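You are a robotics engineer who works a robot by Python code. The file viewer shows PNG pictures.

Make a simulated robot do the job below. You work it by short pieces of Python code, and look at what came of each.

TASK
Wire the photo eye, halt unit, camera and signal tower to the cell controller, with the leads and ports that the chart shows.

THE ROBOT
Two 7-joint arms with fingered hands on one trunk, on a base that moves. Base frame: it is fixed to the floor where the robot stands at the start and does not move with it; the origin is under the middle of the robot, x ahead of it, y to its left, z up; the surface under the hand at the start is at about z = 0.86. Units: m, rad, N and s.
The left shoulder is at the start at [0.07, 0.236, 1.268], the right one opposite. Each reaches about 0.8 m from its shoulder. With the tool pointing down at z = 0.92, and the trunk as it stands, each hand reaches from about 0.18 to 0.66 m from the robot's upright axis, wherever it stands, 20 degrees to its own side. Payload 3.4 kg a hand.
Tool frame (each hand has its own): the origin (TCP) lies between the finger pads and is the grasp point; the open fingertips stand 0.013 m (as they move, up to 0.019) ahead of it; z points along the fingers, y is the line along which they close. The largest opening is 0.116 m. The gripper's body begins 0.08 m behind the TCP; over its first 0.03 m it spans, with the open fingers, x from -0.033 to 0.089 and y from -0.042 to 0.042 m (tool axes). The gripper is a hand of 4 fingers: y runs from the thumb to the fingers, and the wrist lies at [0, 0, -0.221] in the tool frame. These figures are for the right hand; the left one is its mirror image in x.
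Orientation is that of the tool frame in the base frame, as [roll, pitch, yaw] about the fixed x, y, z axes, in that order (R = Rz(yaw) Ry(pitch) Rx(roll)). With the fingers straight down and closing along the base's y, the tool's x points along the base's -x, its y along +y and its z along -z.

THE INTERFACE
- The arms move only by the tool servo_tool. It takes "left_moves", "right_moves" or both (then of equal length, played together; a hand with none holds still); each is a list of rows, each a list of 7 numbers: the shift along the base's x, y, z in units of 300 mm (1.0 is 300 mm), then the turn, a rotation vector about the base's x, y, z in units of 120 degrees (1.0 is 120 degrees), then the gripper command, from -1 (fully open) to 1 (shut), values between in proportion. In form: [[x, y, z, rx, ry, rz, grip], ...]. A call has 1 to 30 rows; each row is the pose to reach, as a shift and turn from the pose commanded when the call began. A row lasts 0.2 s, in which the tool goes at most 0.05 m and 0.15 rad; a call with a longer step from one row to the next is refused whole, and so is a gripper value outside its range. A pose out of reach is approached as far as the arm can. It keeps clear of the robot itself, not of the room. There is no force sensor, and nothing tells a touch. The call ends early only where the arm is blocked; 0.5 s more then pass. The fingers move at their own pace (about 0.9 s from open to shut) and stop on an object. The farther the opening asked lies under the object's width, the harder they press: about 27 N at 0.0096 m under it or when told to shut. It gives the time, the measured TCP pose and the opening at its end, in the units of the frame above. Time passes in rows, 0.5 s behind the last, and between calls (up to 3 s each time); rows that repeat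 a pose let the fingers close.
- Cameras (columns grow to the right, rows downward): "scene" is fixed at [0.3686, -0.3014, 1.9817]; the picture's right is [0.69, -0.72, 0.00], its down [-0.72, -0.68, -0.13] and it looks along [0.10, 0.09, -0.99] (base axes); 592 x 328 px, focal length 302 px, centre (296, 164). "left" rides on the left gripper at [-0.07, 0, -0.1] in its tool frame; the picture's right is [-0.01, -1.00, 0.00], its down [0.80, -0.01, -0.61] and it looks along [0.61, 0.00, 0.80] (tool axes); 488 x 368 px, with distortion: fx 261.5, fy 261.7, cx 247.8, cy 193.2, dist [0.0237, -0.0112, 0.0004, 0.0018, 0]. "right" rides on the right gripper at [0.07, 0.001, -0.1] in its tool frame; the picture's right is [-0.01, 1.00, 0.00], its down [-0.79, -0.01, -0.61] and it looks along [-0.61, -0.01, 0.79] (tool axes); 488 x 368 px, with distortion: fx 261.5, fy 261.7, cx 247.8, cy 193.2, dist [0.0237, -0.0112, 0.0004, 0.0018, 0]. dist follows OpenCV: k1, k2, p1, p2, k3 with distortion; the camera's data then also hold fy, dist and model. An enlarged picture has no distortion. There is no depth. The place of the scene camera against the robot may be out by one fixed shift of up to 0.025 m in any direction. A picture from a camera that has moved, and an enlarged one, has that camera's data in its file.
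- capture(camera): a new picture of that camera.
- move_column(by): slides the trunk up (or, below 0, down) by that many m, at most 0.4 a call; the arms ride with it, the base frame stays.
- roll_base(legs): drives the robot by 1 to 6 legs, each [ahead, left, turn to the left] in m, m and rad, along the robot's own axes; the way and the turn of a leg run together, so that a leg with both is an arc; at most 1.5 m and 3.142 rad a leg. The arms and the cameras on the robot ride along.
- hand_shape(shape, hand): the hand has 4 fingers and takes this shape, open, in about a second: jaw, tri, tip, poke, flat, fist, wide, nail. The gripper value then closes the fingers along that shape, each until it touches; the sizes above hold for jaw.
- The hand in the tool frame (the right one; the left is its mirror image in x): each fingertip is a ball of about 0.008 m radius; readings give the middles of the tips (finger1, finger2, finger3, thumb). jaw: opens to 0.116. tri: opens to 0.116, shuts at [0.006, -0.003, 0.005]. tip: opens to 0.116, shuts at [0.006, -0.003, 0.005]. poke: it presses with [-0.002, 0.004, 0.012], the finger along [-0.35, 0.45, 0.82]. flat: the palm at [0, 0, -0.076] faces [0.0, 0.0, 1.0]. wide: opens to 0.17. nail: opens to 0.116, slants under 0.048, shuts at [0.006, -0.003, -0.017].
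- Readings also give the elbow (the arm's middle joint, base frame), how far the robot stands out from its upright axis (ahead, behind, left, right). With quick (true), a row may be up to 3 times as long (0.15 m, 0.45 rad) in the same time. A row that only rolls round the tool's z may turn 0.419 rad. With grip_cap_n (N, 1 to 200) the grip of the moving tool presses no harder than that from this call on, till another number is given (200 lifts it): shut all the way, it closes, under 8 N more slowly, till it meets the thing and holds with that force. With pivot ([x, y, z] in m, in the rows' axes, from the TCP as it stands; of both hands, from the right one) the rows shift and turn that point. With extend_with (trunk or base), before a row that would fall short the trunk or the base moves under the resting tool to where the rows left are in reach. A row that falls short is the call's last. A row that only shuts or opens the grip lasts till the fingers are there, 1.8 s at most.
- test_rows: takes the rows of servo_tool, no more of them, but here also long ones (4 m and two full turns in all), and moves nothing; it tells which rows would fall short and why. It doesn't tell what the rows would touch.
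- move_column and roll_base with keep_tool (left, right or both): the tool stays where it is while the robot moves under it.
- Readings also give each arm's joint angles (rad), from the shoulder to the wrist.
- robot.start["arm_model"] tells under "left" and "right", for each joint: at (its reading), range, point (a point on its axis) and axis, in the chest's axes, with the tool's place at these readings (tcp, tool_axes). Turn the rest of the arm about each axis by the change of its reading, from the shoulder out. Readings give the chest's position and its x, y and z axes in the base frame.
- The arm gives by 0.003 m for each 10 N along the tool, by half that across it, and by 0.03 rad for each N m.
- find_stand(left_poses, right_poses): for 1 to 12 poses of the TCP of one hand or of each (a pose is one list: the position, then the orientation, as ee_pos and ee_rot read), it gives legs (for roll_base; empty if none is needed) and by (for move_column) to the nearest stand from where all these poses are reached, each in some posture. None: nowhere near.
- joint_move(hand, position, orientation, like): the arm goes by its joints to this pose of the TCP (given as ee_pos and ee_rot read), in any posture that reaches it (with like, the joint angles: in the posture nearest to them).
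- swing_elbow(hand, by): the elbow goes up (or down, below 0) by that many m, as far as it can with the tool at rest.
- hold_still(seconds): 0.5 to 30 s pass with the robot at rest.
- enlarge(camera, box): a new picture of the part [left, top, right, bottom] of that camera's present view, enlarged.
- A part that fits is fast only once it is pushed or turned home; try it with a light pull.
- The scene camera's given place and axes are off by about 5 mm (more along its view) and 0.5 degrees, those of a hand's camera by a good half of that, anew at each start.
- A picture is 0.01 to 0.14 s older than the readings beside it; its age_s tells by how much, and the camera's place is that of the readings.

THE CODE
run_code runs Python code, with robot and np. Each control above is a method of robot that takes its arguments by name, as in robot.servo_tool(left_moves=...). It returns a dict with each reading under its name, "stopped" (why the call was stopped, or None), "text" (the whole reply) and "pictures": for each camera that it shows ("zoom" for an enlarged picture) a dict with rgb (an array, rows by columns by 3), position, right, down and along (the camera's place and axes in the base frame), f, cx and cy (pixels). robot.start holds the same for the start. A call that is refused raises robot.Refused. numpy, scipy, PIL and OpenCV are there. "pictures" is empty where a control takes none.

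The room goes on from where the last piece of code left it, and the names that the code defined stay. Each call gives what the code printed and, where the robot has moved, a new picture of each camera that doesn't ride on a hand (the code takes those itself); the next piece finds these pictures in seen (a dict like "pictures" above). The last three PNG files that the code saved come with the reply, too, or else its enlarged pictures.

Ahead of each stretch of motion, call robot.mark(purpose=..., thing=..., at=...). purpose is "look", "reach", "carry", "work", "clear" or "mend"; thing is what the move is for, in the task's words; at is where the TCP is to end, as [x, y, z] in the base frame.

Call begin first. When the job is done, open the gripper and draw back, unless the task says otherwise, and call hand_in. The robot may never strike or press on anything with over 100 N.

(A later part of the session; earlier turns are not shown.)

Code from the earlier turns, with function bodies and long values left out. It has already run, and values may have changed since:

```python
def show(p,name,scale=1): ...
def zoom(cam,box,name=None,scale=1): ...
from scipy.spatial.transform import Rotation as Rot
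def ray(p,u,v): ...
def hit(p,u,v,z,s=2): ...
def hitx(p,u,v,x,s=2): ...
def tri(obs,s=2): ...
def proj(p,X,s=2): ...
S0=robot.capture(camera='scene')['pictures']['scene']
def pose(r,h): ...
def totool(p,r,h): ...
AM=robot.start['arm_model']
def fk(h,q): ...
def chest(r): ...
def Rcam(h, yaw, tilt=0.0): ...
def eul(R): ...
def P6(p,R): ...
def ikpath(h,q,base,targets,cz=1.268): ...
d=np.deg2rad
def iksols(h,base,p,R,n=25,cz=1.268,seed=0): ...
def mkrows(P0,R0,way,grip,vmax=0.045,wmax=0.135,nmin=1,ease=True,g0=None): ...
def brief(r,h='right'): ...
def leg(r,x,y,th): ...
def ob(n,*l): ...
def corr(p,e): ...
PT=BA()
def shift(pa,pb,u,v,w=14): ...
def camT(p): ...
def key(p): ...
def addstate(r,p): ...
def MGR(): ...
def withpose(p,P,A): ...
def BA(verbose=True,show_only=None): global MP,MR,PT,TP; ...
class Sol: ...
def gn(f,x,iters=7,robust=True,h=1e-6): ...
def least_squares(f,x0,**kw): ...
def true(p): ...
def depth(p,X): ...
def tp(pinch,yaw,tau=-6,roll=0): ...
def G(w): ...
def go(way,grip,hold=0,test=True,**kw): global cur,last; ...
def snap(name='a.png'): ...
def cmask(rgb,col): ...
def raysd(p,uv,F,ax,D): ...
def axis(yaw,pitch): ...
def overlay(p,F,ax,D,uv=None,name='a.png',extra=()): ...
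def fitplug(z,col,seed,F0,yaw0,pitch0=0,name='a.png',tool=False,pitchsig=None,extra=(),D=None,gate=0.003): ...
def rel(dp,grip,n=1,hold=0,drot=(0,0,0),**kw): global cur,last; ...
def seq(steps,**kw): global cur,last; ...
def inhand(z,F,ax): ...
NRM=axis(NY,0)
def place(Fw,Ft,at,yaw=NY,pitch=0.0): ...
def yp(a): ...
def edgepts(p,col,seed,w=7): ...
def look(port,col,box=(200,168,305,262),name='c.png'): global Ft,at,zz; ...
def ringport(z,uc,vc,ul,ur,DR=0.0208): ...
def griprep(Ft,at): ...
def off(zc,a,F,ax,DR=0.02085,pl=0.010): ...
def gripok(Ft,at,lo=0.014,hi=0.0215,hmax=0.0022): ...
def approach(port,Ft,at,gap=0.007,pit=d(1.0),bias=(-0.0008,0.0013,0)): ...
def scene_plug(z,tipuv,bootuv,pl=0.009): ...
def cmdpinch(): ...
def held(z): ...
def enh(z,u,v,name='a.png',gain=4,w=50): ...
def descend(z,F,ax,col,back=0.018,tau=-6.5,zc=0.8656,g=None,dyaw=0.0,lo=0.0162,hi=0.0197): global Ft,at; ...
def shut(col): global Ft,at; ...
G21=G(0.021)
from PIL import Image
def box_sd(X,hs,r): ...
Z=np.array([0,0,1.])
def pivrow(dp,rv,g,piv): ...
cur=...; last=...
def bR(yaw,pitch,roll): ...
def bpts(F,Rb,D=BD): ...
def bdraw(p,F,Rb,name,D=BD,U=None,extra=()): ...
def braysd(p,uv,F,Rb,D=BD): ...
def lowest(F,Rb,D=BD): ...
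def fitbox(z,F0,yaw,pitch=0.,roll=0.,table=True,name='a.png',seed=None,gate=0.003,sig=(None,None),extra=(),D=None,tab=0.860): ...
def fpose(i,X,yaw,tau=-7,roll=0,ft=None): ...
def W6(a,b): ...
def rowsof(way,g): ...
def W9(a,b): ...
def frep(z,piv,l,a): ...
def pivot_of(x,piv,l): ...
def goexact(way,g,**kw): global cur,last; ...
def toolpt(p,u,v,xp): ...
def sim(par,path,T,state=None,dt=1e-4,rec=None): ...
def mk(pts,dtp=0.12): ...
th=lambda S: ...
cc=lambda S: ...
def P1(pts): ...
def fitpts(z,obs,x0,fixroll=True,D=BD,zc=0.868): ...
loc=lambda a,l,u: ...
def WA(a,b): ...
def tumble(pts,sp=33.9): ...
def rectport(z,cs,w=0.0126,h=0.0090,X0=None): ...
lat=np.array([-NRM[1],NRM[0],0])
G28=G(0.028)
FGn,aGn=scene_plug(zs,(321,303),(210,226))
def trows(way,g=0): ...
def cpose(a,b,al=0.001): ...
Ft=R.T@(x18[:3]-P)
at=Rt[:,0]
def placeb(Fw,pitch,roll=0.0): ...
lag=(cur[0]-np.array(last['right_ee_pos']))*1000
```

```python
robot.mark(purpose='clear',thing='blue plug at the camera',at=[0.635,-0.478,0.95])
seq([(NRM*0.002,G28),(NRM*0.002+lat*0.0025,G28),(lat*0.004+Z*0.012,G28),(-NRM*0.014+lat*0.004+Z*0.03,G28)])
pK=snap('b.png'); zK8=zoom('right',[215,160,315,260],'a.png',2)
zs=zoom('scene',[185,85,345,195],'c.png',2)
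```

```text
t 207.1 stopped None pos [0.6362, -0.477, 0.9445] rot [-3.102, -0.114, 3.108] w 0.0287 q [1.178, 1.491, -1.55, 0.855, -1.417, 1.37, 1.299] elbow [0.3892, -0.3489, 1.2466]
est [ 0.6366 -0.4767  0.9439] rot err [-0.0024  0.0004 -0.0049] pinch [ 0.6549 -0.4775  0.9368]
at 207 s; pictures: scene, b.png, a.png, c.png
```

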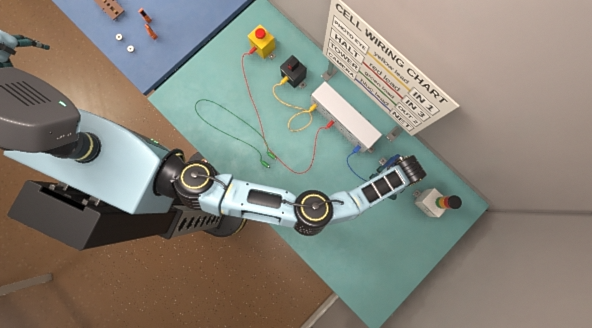

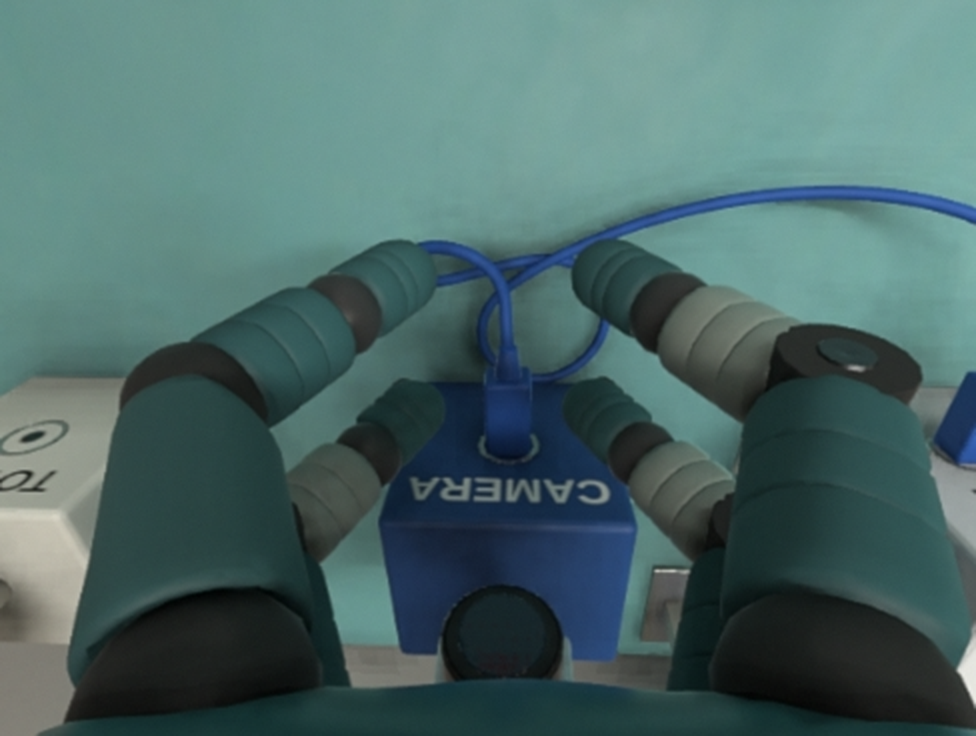

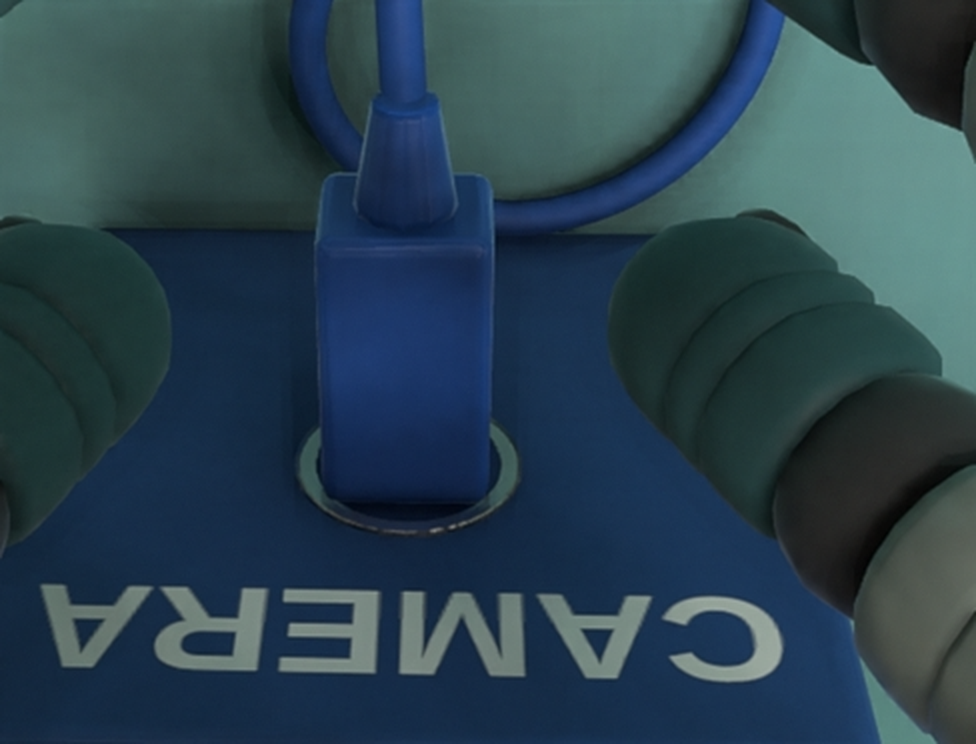

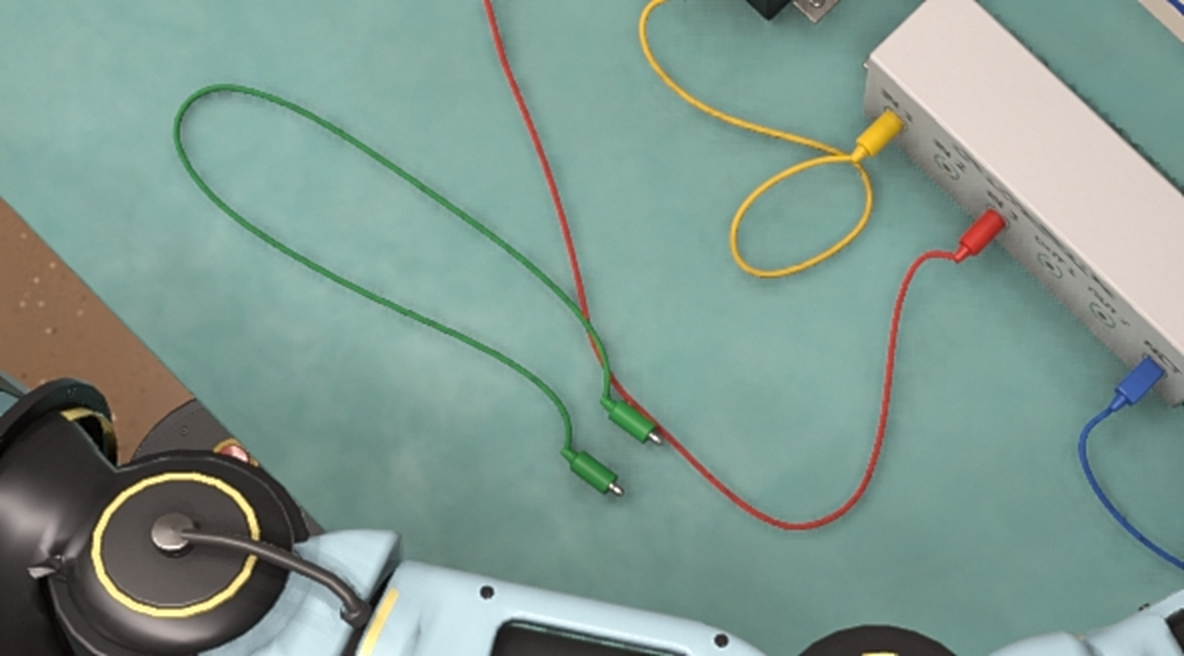

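```python
zt=zoom('right',[0,195,50,240],'a.png',2)
pt=true(pK); print(hit(pt,33,436,0.905))
zs3=zoom('scene',[405,185,455,222],'b.png',2)
lo,hi=np.array(AM['right']['range']).T
def toChest(base,cz,P,R):
    bx,by,th=base; Rb=Rot.from_euler('z',th).as_matrix(); Cb=np.array([bx,by,0])+Rb@np.array([0.0047,0,cz]); return Rb.T@(P-Cb),Rb.T@R,Cb,Rb
def iksols(base,cz,P,R,n=40,seed=0):
    p1,R1,Cb,Rb=toChest(base,cz,P,R); rng=np.random.default_rng(seed); out=[]
    def f(x):
        Pp,Rr,_=fk('right',x); return np.r_[(Pp-p1)*100,Rot.from_matrix(Rr@R1.T).as_rotvec()*30]
    for i in range(n):
        q0=lo+0.1+(hi-lo-0.2)*rng.random(7); s=least_squares(f,q0,bounds=(lo+0.04,hi-0.04),max_nfev=60)
        if s.cost<1e-4: out.append((s.x,Cb+Rb@fk('right',s.x)[2][3]))
    return out
Pg,Rg=tp(np.r_[(FGn-aGn*0.018)[:2],0.868],-81,-7)
base=last['robot x, y, heading']; print(base,last['chest position'],last['trunk travel left (down, up)'])
for cz in (1.33,1.43):
    print('cz',cz)
    for q,e in sorted(iksols(base,cz,Pg,Rg,30),key=lambda s:s[0][4]): print(np.round(q,2),np.round(e,2))
```

```text
[ 0.6856 -0.6473  0.905 ]
[0.1092, 0.0868, 0.349] [0.1102, 0.086, 1.2657] [-0.774, 0.166]
cz 1.33
[-0.77  0.28  0.17  2.32  0.44 -1.54  0.25] [ 0.13 -0.24  1.12]
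[-0.79  0.37  0.15  2.32  0.48 -1.5   0.33] [ 0.14 -0.26  1.13]
[-0.84  0.96 -0.01  2.32  0.69 -1.19  0.79] [ 0.24 -0.35  1.2 ]
[ 1.46  1.46 -2.51  2.32  0.72 -0.77  1.37] [ 0.39 -0.35  1.3 ]
[ 1.41  1.47 -2.46  2.32  0.72 -0.78  1.36] [ 0.39 -0.35  1.3 ]
[ 0.41  1.5  -1.44  2.32  0.73 -0.83  1.28] [ 0.37 -0.36  1.29]
[ 2.9   1.66  2.37  2.32  0.74 -0.87  1.23] [ 0.36 -0.36  1.28]
[ 2.76  1.68  2.51  2.32  0.74 -0.88  1.21] [ 0.35 -0.36  1.28]
[ 2.76  1.68  2.52  2.32  0.74 -0.88  1.21] [ 0.35 -0.36  1.28]
cz 1.43
[-0.41  1.04 -0.6   1.96 -2.52  0.89 -2.22] [ 0.3  -0.34  1.28]
[-0.68  0.41 -0.02  1.96  0.44 -1.21  0.32] [ 0.17 -0.26  1.22]
[-0.68  0.47 -0.05  1.96  0.47 -1.19  0.37] [ 0.18 -0.27  1.22]
[ 1.12  1.1  -2.42  1.96  0.49 -0.54  1.73] [ 0.45 -0.29  1.35]
[ 1.09  1.11 -2.38  1.96  0.5  -0.55  1.7 ] [ 0.44 -0.29  1.35]
[ 0.99  1.15 -2.26  1.96  0.53 -0.57  1.62] [ 0.43 -0.3   1.34]
[ 0.9   1.18 -2.15  1.96  0.55 -0.6   1.55] [ 0.42 -0.31  1.34]
[-0.52  0.94 -0.44  1.96  0.6  -0.96  0.81] [ 0.27 -0.33  1.27]
[ 2.75  2.09  2.51  1.96  0.62 -0.88  0.94] [ 0.3  -0.34  1.28]
[ 2.78  2.07  2.47  1.96  0.63 -0.87  0.96] [ 0.31 -0.34  1.29]
[ 2.89  2.01  2.32  1.96  0.63 -0.83  1.04] [ 0.33 -0.34  1.29]
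[ 2.92  2.    2.29  1.96  0.63 -0.82  1.05] [ 0.33 -0.34  1.3 ]
at 207 s; pictures: a.png, b.png
```

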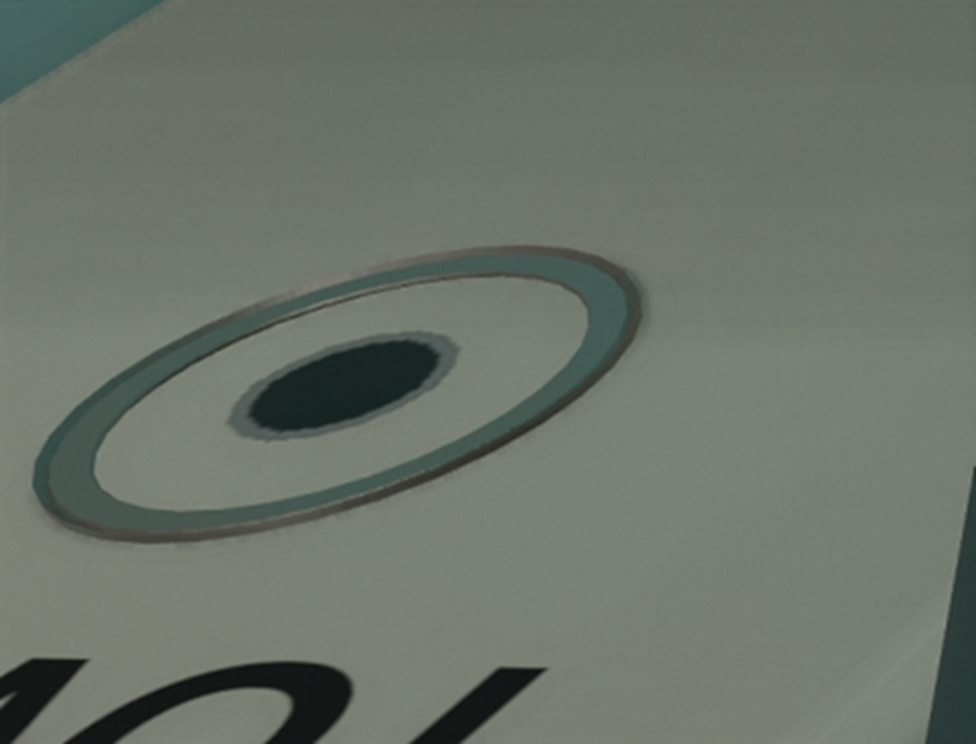

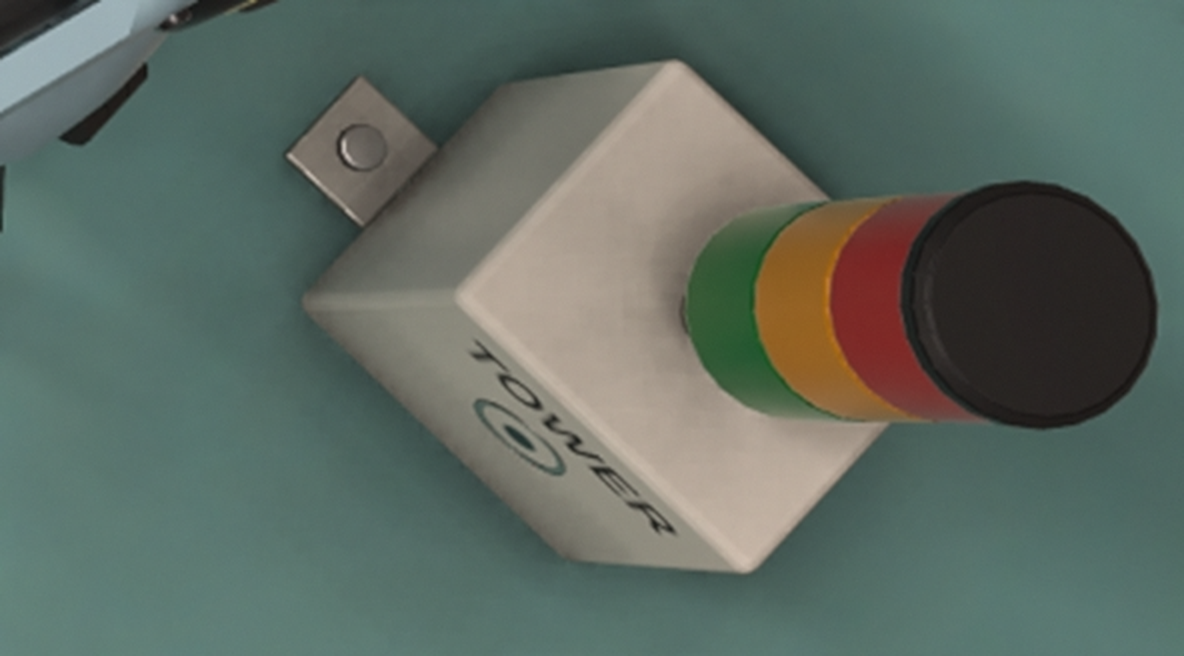

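```python
p=true(zs3); XT=hit(true(zt),343,386,0.905); print('tower port hand',XT,'scene',hit(p,520,437,0.905))
PT['tower']=(XT+hit(p,520,437,0.905))/2; PT['tower']=XT.copy()
c=[hit(p,u,v,0.941) for u,v in ((456,297),(676,58),(750,576))]; print(np.round(c,4)); cc_=(c[1]+c[2])/2; print('centre',cc_)
for zt_ in (1.02,1.04,1.06,1.08): print(zt_,hit(p,1034,303,zt_).round(4),'R',np.linalg.norm(hit(p,1034,182,zt_)-hit(p,1034,426,zt_))/2)
b2=(0.109,-0.15,0.349)
Pg,Rg=tp(np.r_[(FGn-aGn*0.018)[:2],0.895],-81,-6.5)
sols=[s for s in iksols(b2,1.268,Pg,Rg,30) if s[0][5]<0]
for q,e in sols: print(np.round(q,2),np.round(e,2))
print(AM['right']['point'][-3:],AM['right']['tcp'])
```

```text
tower port hand [ 0.6859 -0.6477  0.905 ] scene [ 0.6862 -0.6475  0.905 ]
[[ 0.6877 -0.6103  0.941 ]
 [ 0.7519 -0.6113  0.941 ]
 [ 0.6861 -0.6848  0.941 ]]
centre [ 0.719  -0.6481  0.941 ]
1.02 [ 0.734  -0.6623  1.02  ] R 0.02147185978638212
1.04 [ 0.7267 -0.6551  1.04  ] R 0.021023318915527955
1.06 [ 0.7193 -0.6478  1.06  ] R 0.020574778044673753
1.08 [ 0.7119 -0.6406  1.08  ] R 0.020126237173819627
[ 1.96  0.23 -2.44  2.22  1.33 -0.63  2.15] [ 0.51 -0.3   1.35]
[-0.33 -0.32 -0.45  2.22 -0.35 -1.96  0.39] [ 0.17 -0.27  1.02]
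[ 0.61  0.62 -1.22  2.22  0.8  -1.67  1.57] [ 0.44 -0.42  1.08]
[-0.33 -0.33 -0.45  2.22 -0.36 -1.96  0.39] [ 0.17 -0.27  1.02]
[[0.2089, -0.4296, 0.125], [0.365, -0.2996, 0.0884], [0.3652, -0.2997, 0.0334]] [0.3659, -0.2998, -0.133]
at 207 s; pictures: none, as the robot has not moved
```

```python
z1=zoom('scene',[365,140,445,200],'a.png',2)
im=Image.fromarray(S0['rgb']); im.crop((120,20,400,300)).resize((980,980),Image.LANCZOS).save('b.png')
print(robot.start['right_ee_pos'],robot.start['right_ee_rot'],robot.start['left_ee_pos'],robot.start['left_ee_rot'])
lp=robot.capture(camera='left')['pictures']['left']; show(lp,'c.png',2)
```

```text
[0.372, -0.3024, 1.1323] [3.14, -0.001, -3.14] [0.5114, 0.0875, 1.1304] [-3.141, -0.002, 3.14]
at 207 s; pictures: a.png, b.png, c.png
```

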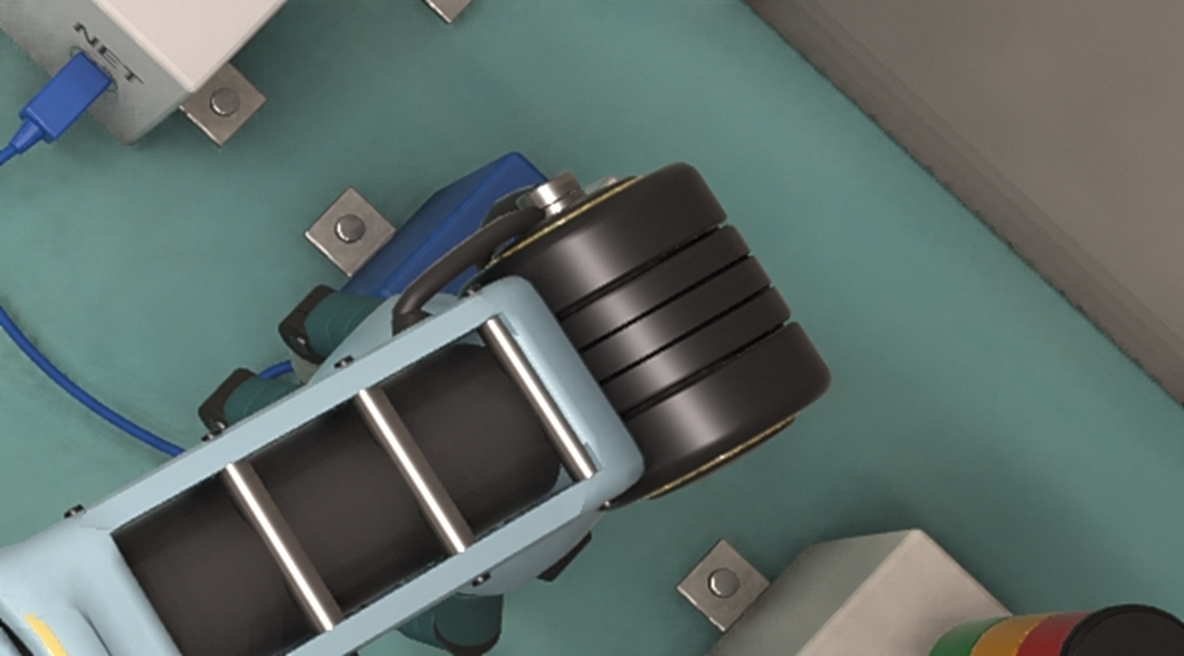

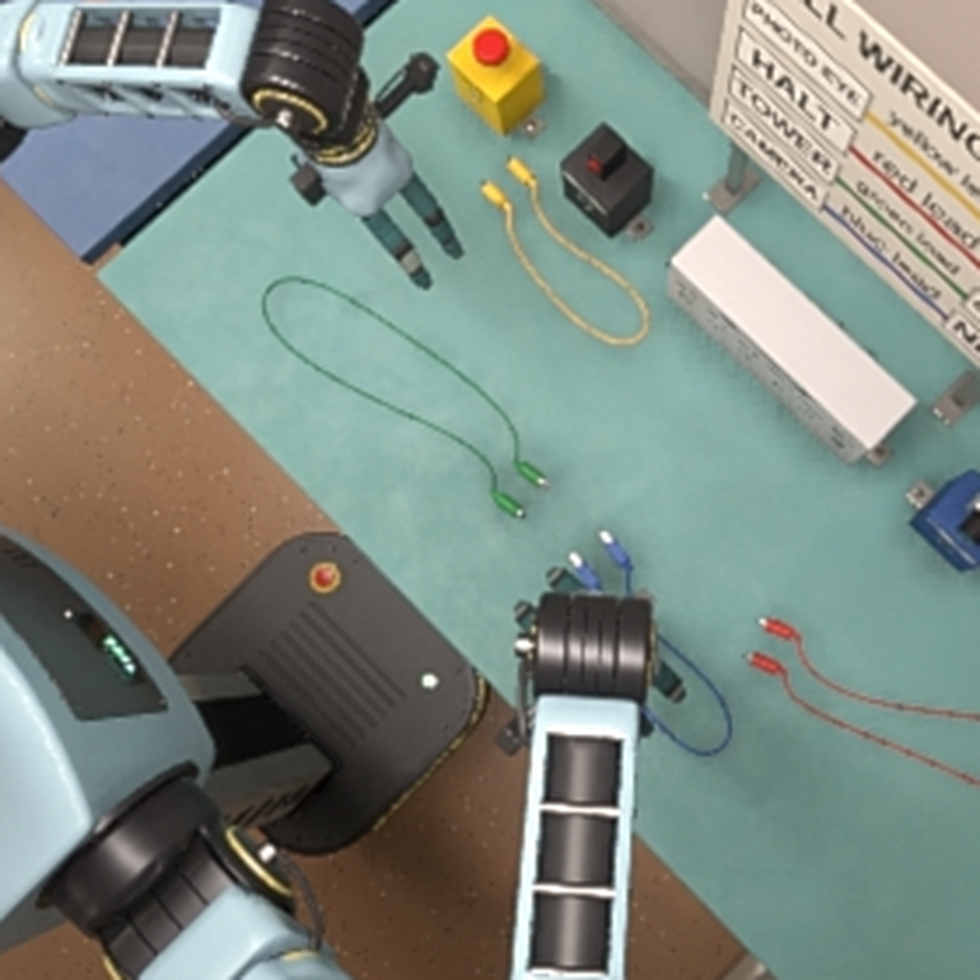

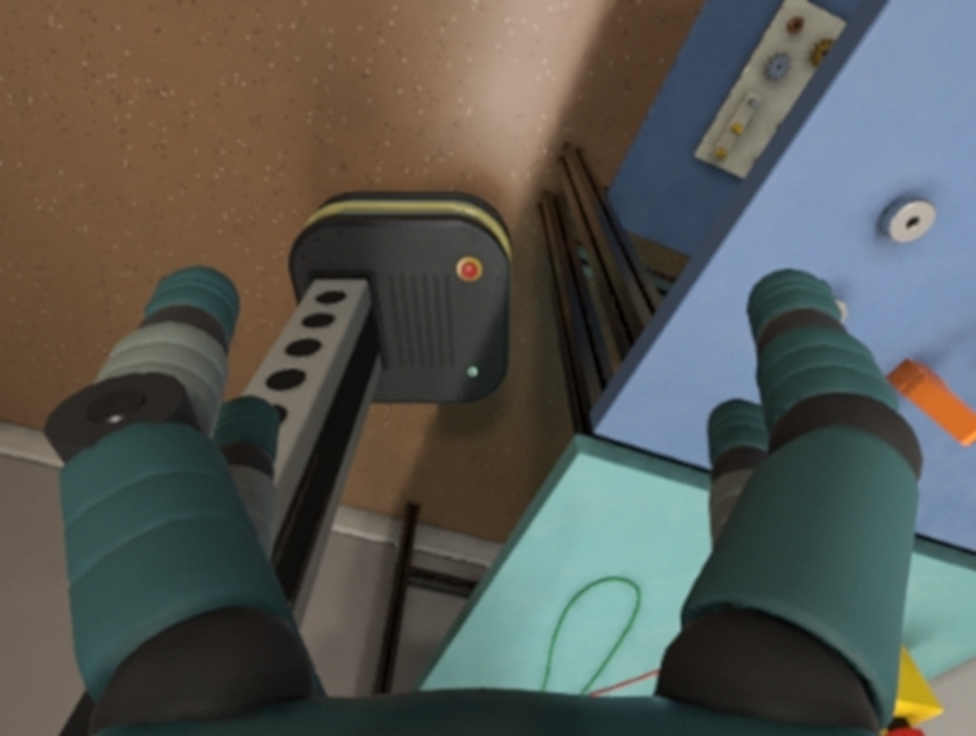

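```python
def ikc(base,cz,P,R,q0,w=0.3):
    p1,R1,Cb,Rb=toChest(base,cz,P,R); q=np.clip(np.array(q0,float),lo+0.051,hi-0.051)
    P0,R0,_=fk('right',q); rv=Rot.from_matrix(R1@R0.T).as_rotvec()
    for s in np.linspace(0,1,9)[1:]:
        pt=P0+s*(p1-P0); Rt_=Rot.from_rotvec(rv*s).as_matrix()@R0; qq=q.copy()
        def f(x):
            Pp,Rr,_=fk('right',x); return np.r_[(Pp-pt)*100,Rot.from_matrix(Rr@Rt_.T).as_rotvec()*30,(x-qq)*w]
        q=least_squares(f,np.clip(q,lo+0.051,hi-0.051),bounds=(lo+0.05,hi-0.05)).x
    Pp,Rr,pts=fk('right',q); return q,np.linalg.norm(Pp-p1),Cb+Rb@pts[3]
def flip(q): q=np.array(q); q[4]+=np.pi; q[5]*=-1; q[6]-=np.pi; return q
qn=last['right_joint angles']
A0=tp([0.56,-0.44,0.975],-10,-6.5)
qa,e,el=ikc(b2,1.268,*A0,qn); print('start',qa.round(2),e.round(4),el.round(2))
Pg,Rg=tp(np.r_[(FGn-aGn*0.018)[:2],0.90],-81,-6.5)
qb,e,el=ikc(b2,1.268,Pg,Rg,flip(qa)); print('pick',qb.round(2),e.round(4),el.round(2))
qc,e,el=ikc(b2,1.268,*tp([0.676,-0.6477,0.906],-1.3,-4),qb); print('tower',qc.round(2),e.round(4),el.round(2))
qd,e,el=ikc(b2,1.268,*tp([0.47,-0.10,0.868],105,-7),qc); print('pick2',qd.round(2),e.round(4),el.round(2))
qe,e,el=ikc(b2,1.268,*tp([0.685,-0.284,0.906],-1.3,-5),qd); print('OUT2',qe.round(2),e.round(4),el.round(2))
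_,_,Cb,Rb=toChest(b2,1.268,Pg,Rg)
for s in np.linspace(0,1,9):
    Pp,Rr,pts=fk('right',qa+(qb-qa)*s); X=Cb+Rb@Pp; print(round(s,2),'tcp',X.round(2),'dev',np.linalg.norm(X-(A0[0]+(Pg-A0[0])*s)).round(2),'cam',(Cb+Rb@(Pp+Rr@[0.085,0,-0.1])).round(2),'elbow',(Cb+Rb@pts[3]).round(2))
```

```text
start [ 1.21  1.77 -1.48  2.13 -1.56  1.39  2.44] 0.0 [ 0.33 -0.61  1.28]
pick [ 1.    0.67 -1.57  2.23  0.98 -1.45  1.75] 0.0 [ 0.49 -0.42  1.14]
tower [ 1.09  1.47 -1.53  1.02  1.76 -1.25 -1.68] 0.0001 [ 0.4  -0.58  1.24]
pick2 [ 1.12  0.57 -1.67  1.94  1.08 -1.52 -1.62] 0.0 [ 0.51 -0.39  1.16]
OUT2 [ 1.1   1.   -1.35  1.54  1.4  -1.44 -0.68] 0.0 [ 0.48 -0.5   1.2 ]
0.0 tcp [ 0.54 -0.44  0.98] dev 0.0 cam [ 0.47 -0.42  1.09] elbow [ 0.33 -0.61  1.28]
0.12 tcp [ 0.54 -0.29  0.99] dev 0.11 cam [ 0.47 -0.33  1.09] elbow [ 0.36 -0.6   1.27]
0.25 tcp [ 0.55 -0.17  1.03] dev 0.2 cam [ 0.47 -0.25  1.11] elbow [ 0.39 -0.59  1.25]
0.38 tcp [ 0.57 -0.1   1.08] dev 0.26 cam [ 0.48 -0.18  1.14] elbow [ 0.42 -0.57  1.23]
0.5 tcp [ 0.59 -0.05  1.09] dev 0.28 cam [ 0.5  -0.12  1.16] elbow [ 0.44 -0.54  1.22]
0.62 tcp [ 0.6  -0.03  1.06] dev 0.27 cam [ 0.52 -0.07  1.15] elbow [ 0.46 -0.51  1.2 ]
0.75 tcp [ 0.58 -0.03  0.99] dev 0.21 cam [ 0.51 -0.04  1.11] elbow [ 0.48 -0.48  1.18]
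0.88 tcp [ 0.5  -0.05  0.93] dev 0.12 cam [ 0.47 -0.02  1.06] elbow [ 0.49 -0.45  1.16]
1.0 tcp [ 0.41 -0.1   0.91] dev 0.0 cam [ 0.4  -0.03  1.02] elbow [ 0.49 -0.42  1.14]
at 207 s; pictures: none, as the robot has not moved
```

```python
robot.mark(purpose='reach',thing='green lead, first plug',at=[float(v) for v in Pg])
go([tp([0.57,-0.40,0.975],-8,-6.5)],G21)
lg=leg(last,0.109,-0.15,0.349); print(lg)
last=robot.roll_base(legs=[lg] if not isinstance(lg[0],(list,tuple)) else lg,keep_tool='right'); brief(last); print(last['robot x, y, heading'])
pp=snap(None); cur=TP[key(pp)]
```

```text
t 209.4 stopped None pos [0.5531, -0.3966, 0.9828] rot [-3.137, -0.118, 2.997] w 0.0214 q [1.292, 1.925, -1.583, 1.635, -1.471, 1.408, 1.759] elbow [0.2863, -0.3857, 1.2841]
4 rows; want [ 0.5519 -0.3975  0.9821]
[-0.08116365981320778, -0.22245615371512176, 0.0]
t 214.8 stopped None pos [0.551, -0.3935, 0.983] rot [-3.138, -0.117, 3.001] w 0.0214 q [1.215, 1.634, -1.44, 2.117, -1.573, 1.438, 2.545] elbow [0.3601, -0.6019, 1.2647]
[0.1094, -0.1479, 0.353]
est [ 0.5514 -0.3937  0.9826] rot err [-0.0033  0.0043 -0.0018] pinch [ 0.5695 -0.3963  0.9754]
at 215 s; pictures: scene
```

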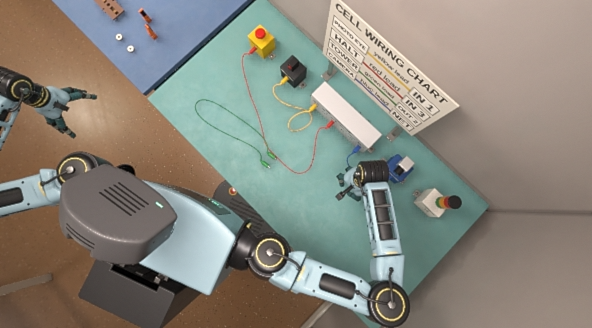

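```python
b2=tuple(last['robot x, y, heading']); qa=np.array(last['right_joint angles'])
zs=zoom('scene',[245,140,295,178],'a.png',2)
Pg,Rg=tp(np.r_[(FGn-aGn*0.018)[:2],0.925],-81,-6.5)
qb,e,el=ikc(b2,1.268,Pg,Rg,flip(qa)); print(qb.round(2),e,el)
try:
    last=robot.joint_move(hand='right',position=[float(v) for v in Pg],orientation=[float(v) for v in Rot.from_matrix(Rg).as_euler('xyz')],like=[float(v) for v in qb]); brief(last); cur=(Pg,Rg)
    pp=snap('b.png')
except robot.Refused as ex: print('refused',ex)
```

```text
[ 1.04  0.69 -1.53  2.28  1.05 -1.5   1.77] 1.3745976387923105e-05 [ 0.4966 -0.4175  1.154 ]
t 219.0 stopped None pos [0.4101, -0.0995, 0.933] rot [-3.139, -0.117, 1.729] w 0.0218 q [1.028, 0.688, -1.499, 2.279, 1.054, -1.513, 1.754] elbow [0.4922, -0.4222, 1.1502]
est [ 0.4097 -0.0993  0.9326] rot err [0.0032 0.0034 0.0021] pinch [ 0.4126 -0.1173  0.9254]
at 219 s; pictures: scene, a.png, b.png
```

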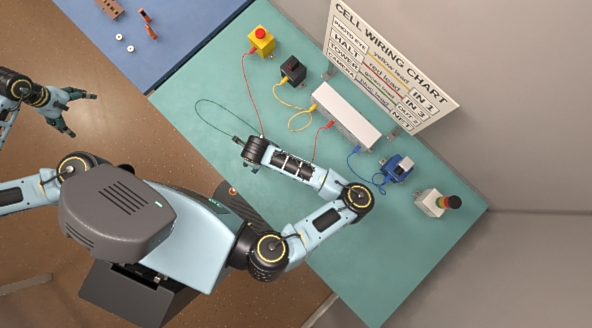

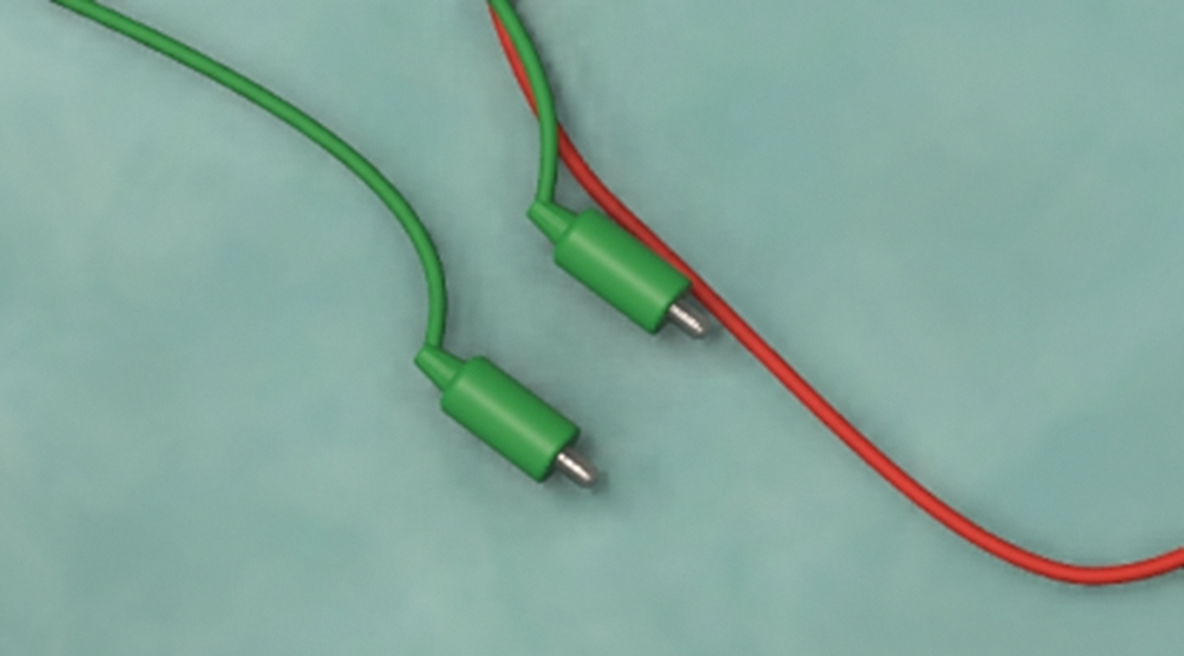

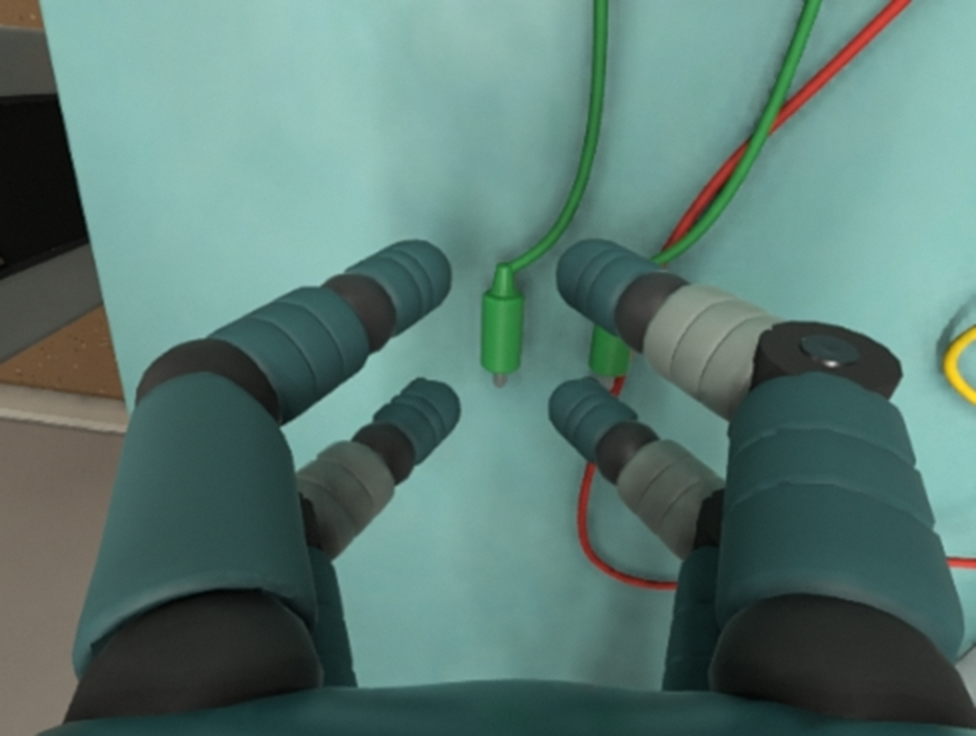

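```python
zG1=zoom('right',[215,115,295,205],None,2)
F,ax=fitplug(zG1,'green',None,FGn,*yp(aGn),name='a.png',pitchsig=0.01)
p=true(zG1)
Fs,as_=scene_plug(zs,(594,478),(420,352)); print(Fs,np.rad2deg(yp(as_)[0]))
```

```text
front [ 0.4147 -0.1356  0.8671] yaw -83.2 pitch -0.0 res 0.33 355 475
len 0.046661164916661176
[ 0.4152 -0.1346  0.8675] -82.21242245239091
at 219 s; pictures: a.png
```

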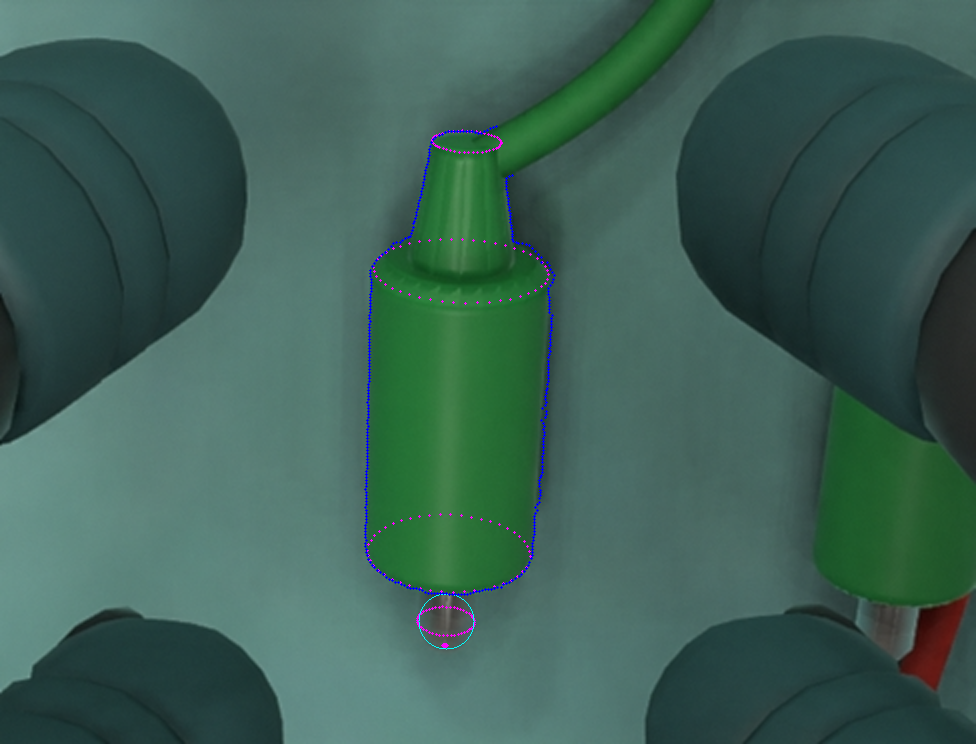

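```python
F[2]=0.8675
ok=descend(zG1,F,ax,'green',back=0.018,tau=-7.3,g=G21)
print(ok,last['right_fingertips'])
```

```text
t 220.7 stopped None pos [0.4103, -0.0992, 0.8779] rot [3.14, -0.127, 1.686] w 0.0219 q [0.925, 0.682, -1.574, 2.18, 0.901, -1.4, 1.752] elbow [0.4807, -0.4212, 1.1258]
6 rows; want [ 0.4104 -0.0997  0.873 ]
est [ 0.4094 -0.0987  0.8765] rot err [-0.0008 -0.0012 -0.0017] pinch [ 0.4115 -0.1168  0.8691]
front [ 0.4146 -0.1349  0.8675] yaw -83.0 pitch -0.4 res 0.24 339 455
pinch 18.5 mm behind front; axis off: y 0.8, z(beyond tips) 1.5 mm; skew 0.4
t 222.4 stopped None pos [0.4091, -0.0982, 0.8742] rot [3.142, -0.126, 1.686] w 0.0017 q [0.925, 0.681, -1.574, 2.178, 0.902, -1.4, 1.751] elbow [0.4807, -0.4212, 1.1258]
est [ 0.4089 -0.0983  0.8749] rot err [-0.0017  0.0014 -0.001 ] pinch [ 0.411  -0.1164  0.8676]
front [ 0.4147 -0.1345  0.8669] yaw -83.4 pitch -0.4 res 0.28 280 431
pinch 18.6 mm behind front; axis off: y 1.7, z(beyond tips) 0.5 mm; skew -0.1
True [[0.0195, 0.0069, 0.0042], [-0.0182, 0.0133, 0.0029], [-0.02, -0.0103, 0.0033], [0.0191, -0.0016, 0.0028]]
at 222 s; pictures: scene, a.png, b.png, c.png
```

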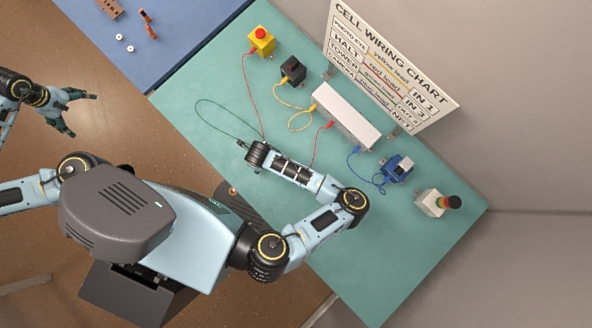

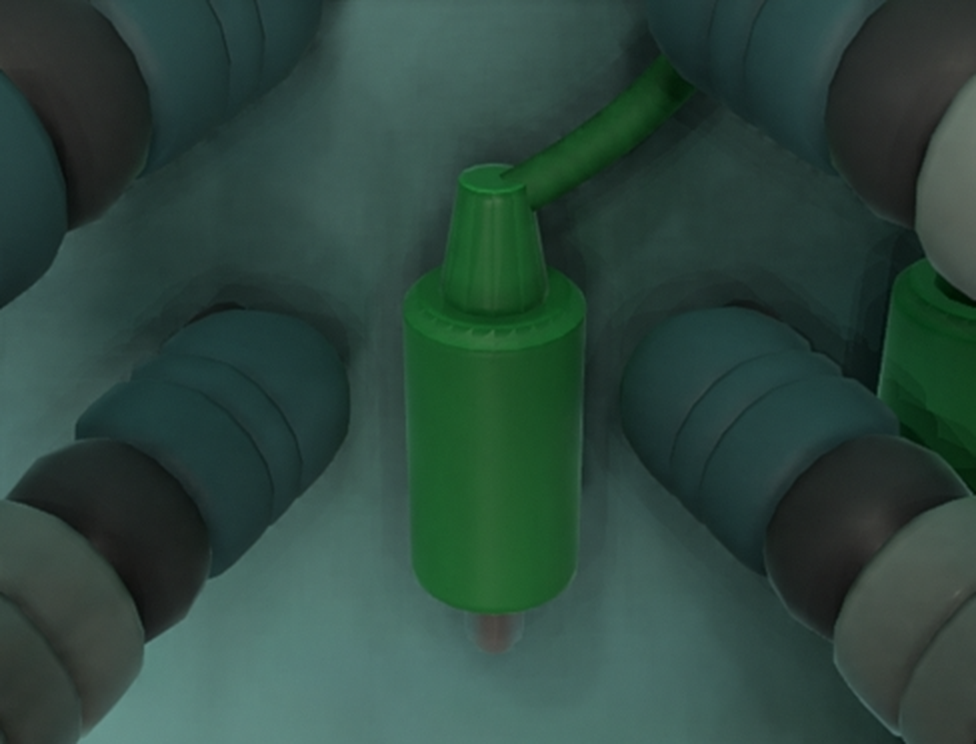

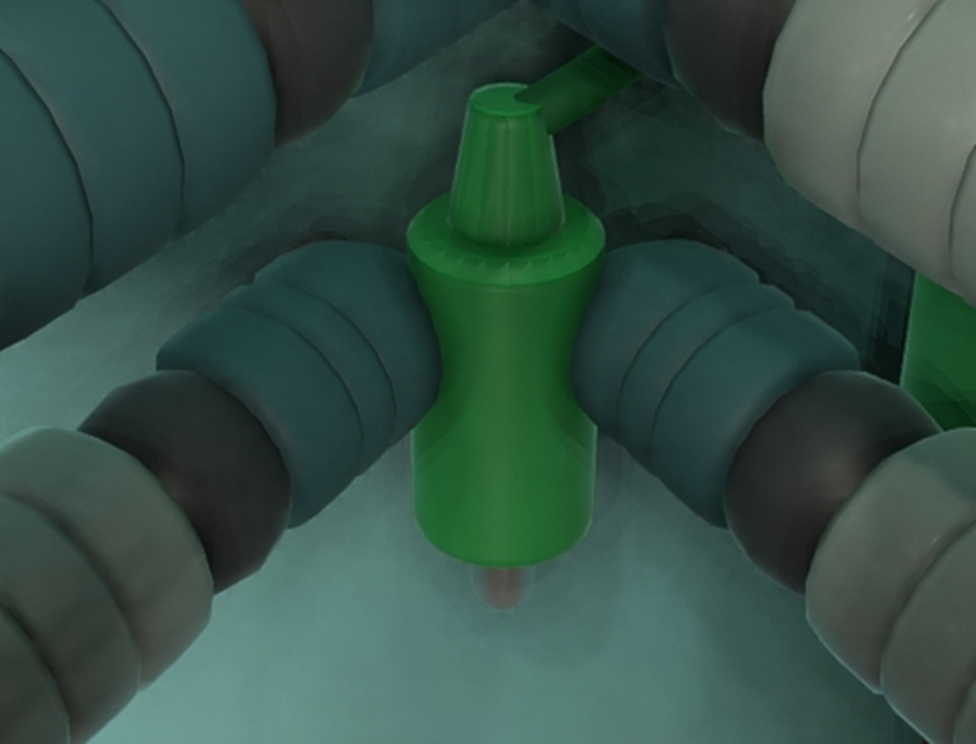

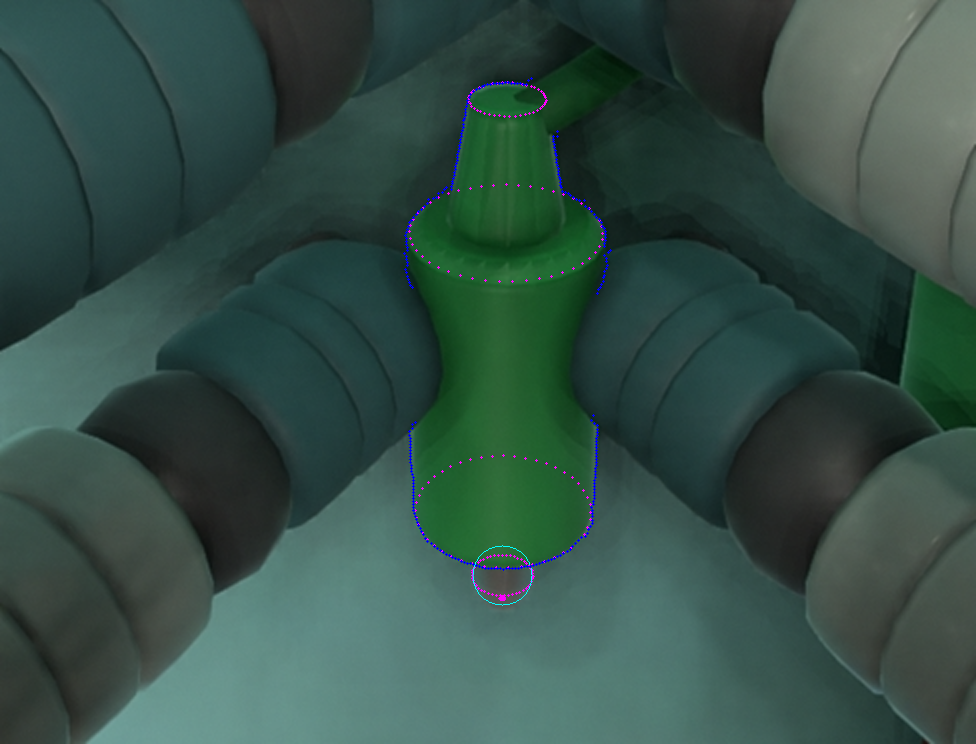

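```python
pre=approach('tower',Ft,at,gap=0.007,pit=d(2.6),bias=(-0.0005,0,0.001))
print('tau',np.rad2deg(np.arcsin(pre[1][1][:,2]@NRM)))
robot.mark(purpose='carry',thing='green plug to the signal tower port',at=[float(v) for v in pre[1][0]])
go([tp([0.413,-0.125,0.889],-83,-7.3),tp([0.43,-0.22,0.92],-80,-7),tp([0.49,-0.50,0.925],-55,-6),tp([0.565,-0.63,0.915],-15,-5)]+pre,1,vmax=0.042)
pp=snap('b.png'); F,ax=look('tower','green',name='c.png'); zT1=zoom('right',[215,205,297,267],'a.png',2)
```

```text
tau -4.207281858600686
right hand would fall short: row 6 (row 6: joint 4 at its end (1 is at the shoulder); short by 0.043 m and 0.052 rad; another posture of the arm reaches the last pose; with extend_with the robot looks for a place from which the rows are in reach)
right fingertips at the last pose, as now bent (base frame): [[0.613, -0.641, 0.91], [0.651, -0.636, 0.908], [0.651, -0.659, 0.908], [0.613, -0.65, 0.911]]
Traceback (most recent call last):
  File "code196", line 4, in <module>
    go([tp([0.413,-0.125,0.889],-83,-7.3),tp([0.43,-0.22,0.92],-80,-7),tp([0.49,-0.50,0.925],-55,-6),tp([0.565,-0.63,0.915],-15,-5)]+pre,1,vmax=0.042)
    ~~^^^^^^^^^^^^^^^^^^^^^^^^^^^^^^^^^^^^^^^^^^^^^^^^^^^^^^^^^^^^^^^^^^^^^^^^^^^^^^^^^^^^^^^^^^^^^^^^^^^^^^^^^^^^^^^^^^^^^^^^^^^^^^^^^^^^^^^^^^^^^^^^
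  File "code28", line 13, in go
    if 'fall short' in t: print(t); raise RuntimeError('short')
                                    ^^^^^^^^^^^^^^^^^^^^^^^^^^^
RuntimeError: short
at 222 s; pictures: scene
```

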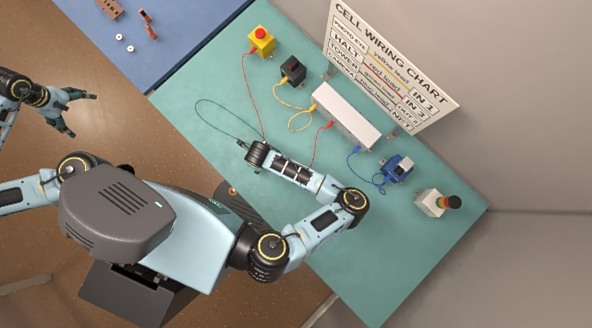

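```python
go([tp([0.418,-0.124,0.89],-83,-7.3),tp([0.49,-0.20,0.918],-76,-7),tp([0.535,-0.36,0.922],-62,-6.5),tp([0.555,-0.55,0.92],-35,-6),tp([0.585,-0.632,0.913],-11,-5)]+pre,1,vmax=0.042)
pp=snap('b.png'); F,ax=look('tower','green',name='c.png'); zT1=zoom('right',[215,205,297,267],'a.png',2)
```

```text
t 227.3 stopped None pos [0.633, -0.6496, 0.9147] rot [3.138, -0.073, 3.117] w 0.0017 q [1.026, 1.573, -1.492, 1.157, 1.768, -1.216, -1.649] elbow [0.3701, -0.5966, 1.2555]
19 rows; want [ 0.6323 -0.6482  0.9121]
est [ 0.6323 -0.6502  0.9135] rot err [ 0.0032 -0.0016 -0.0035] pinch [ 0.6508 -0.6506  0.9072]
est [ 0.6323 -0.6502  0.9135] rot err [ 0.0032 -0.0016 -0.0035] pinch [ 0.6508 -0.6506  0.9072]
front [ 0.672  -0.6498  0.9038] yaw -1.7 pitch 4.4 res 0.46 306 441
in hand [-0.0403  0.0013  0.0068] [-0.989  -0.0044 -0.1477] tip [ 0.6809 -0.6501  0.9045] port [ 0.6859 -0.6477  0.905 ]
at 227 s; pictures: scene, b.png, c.png, a.png
```

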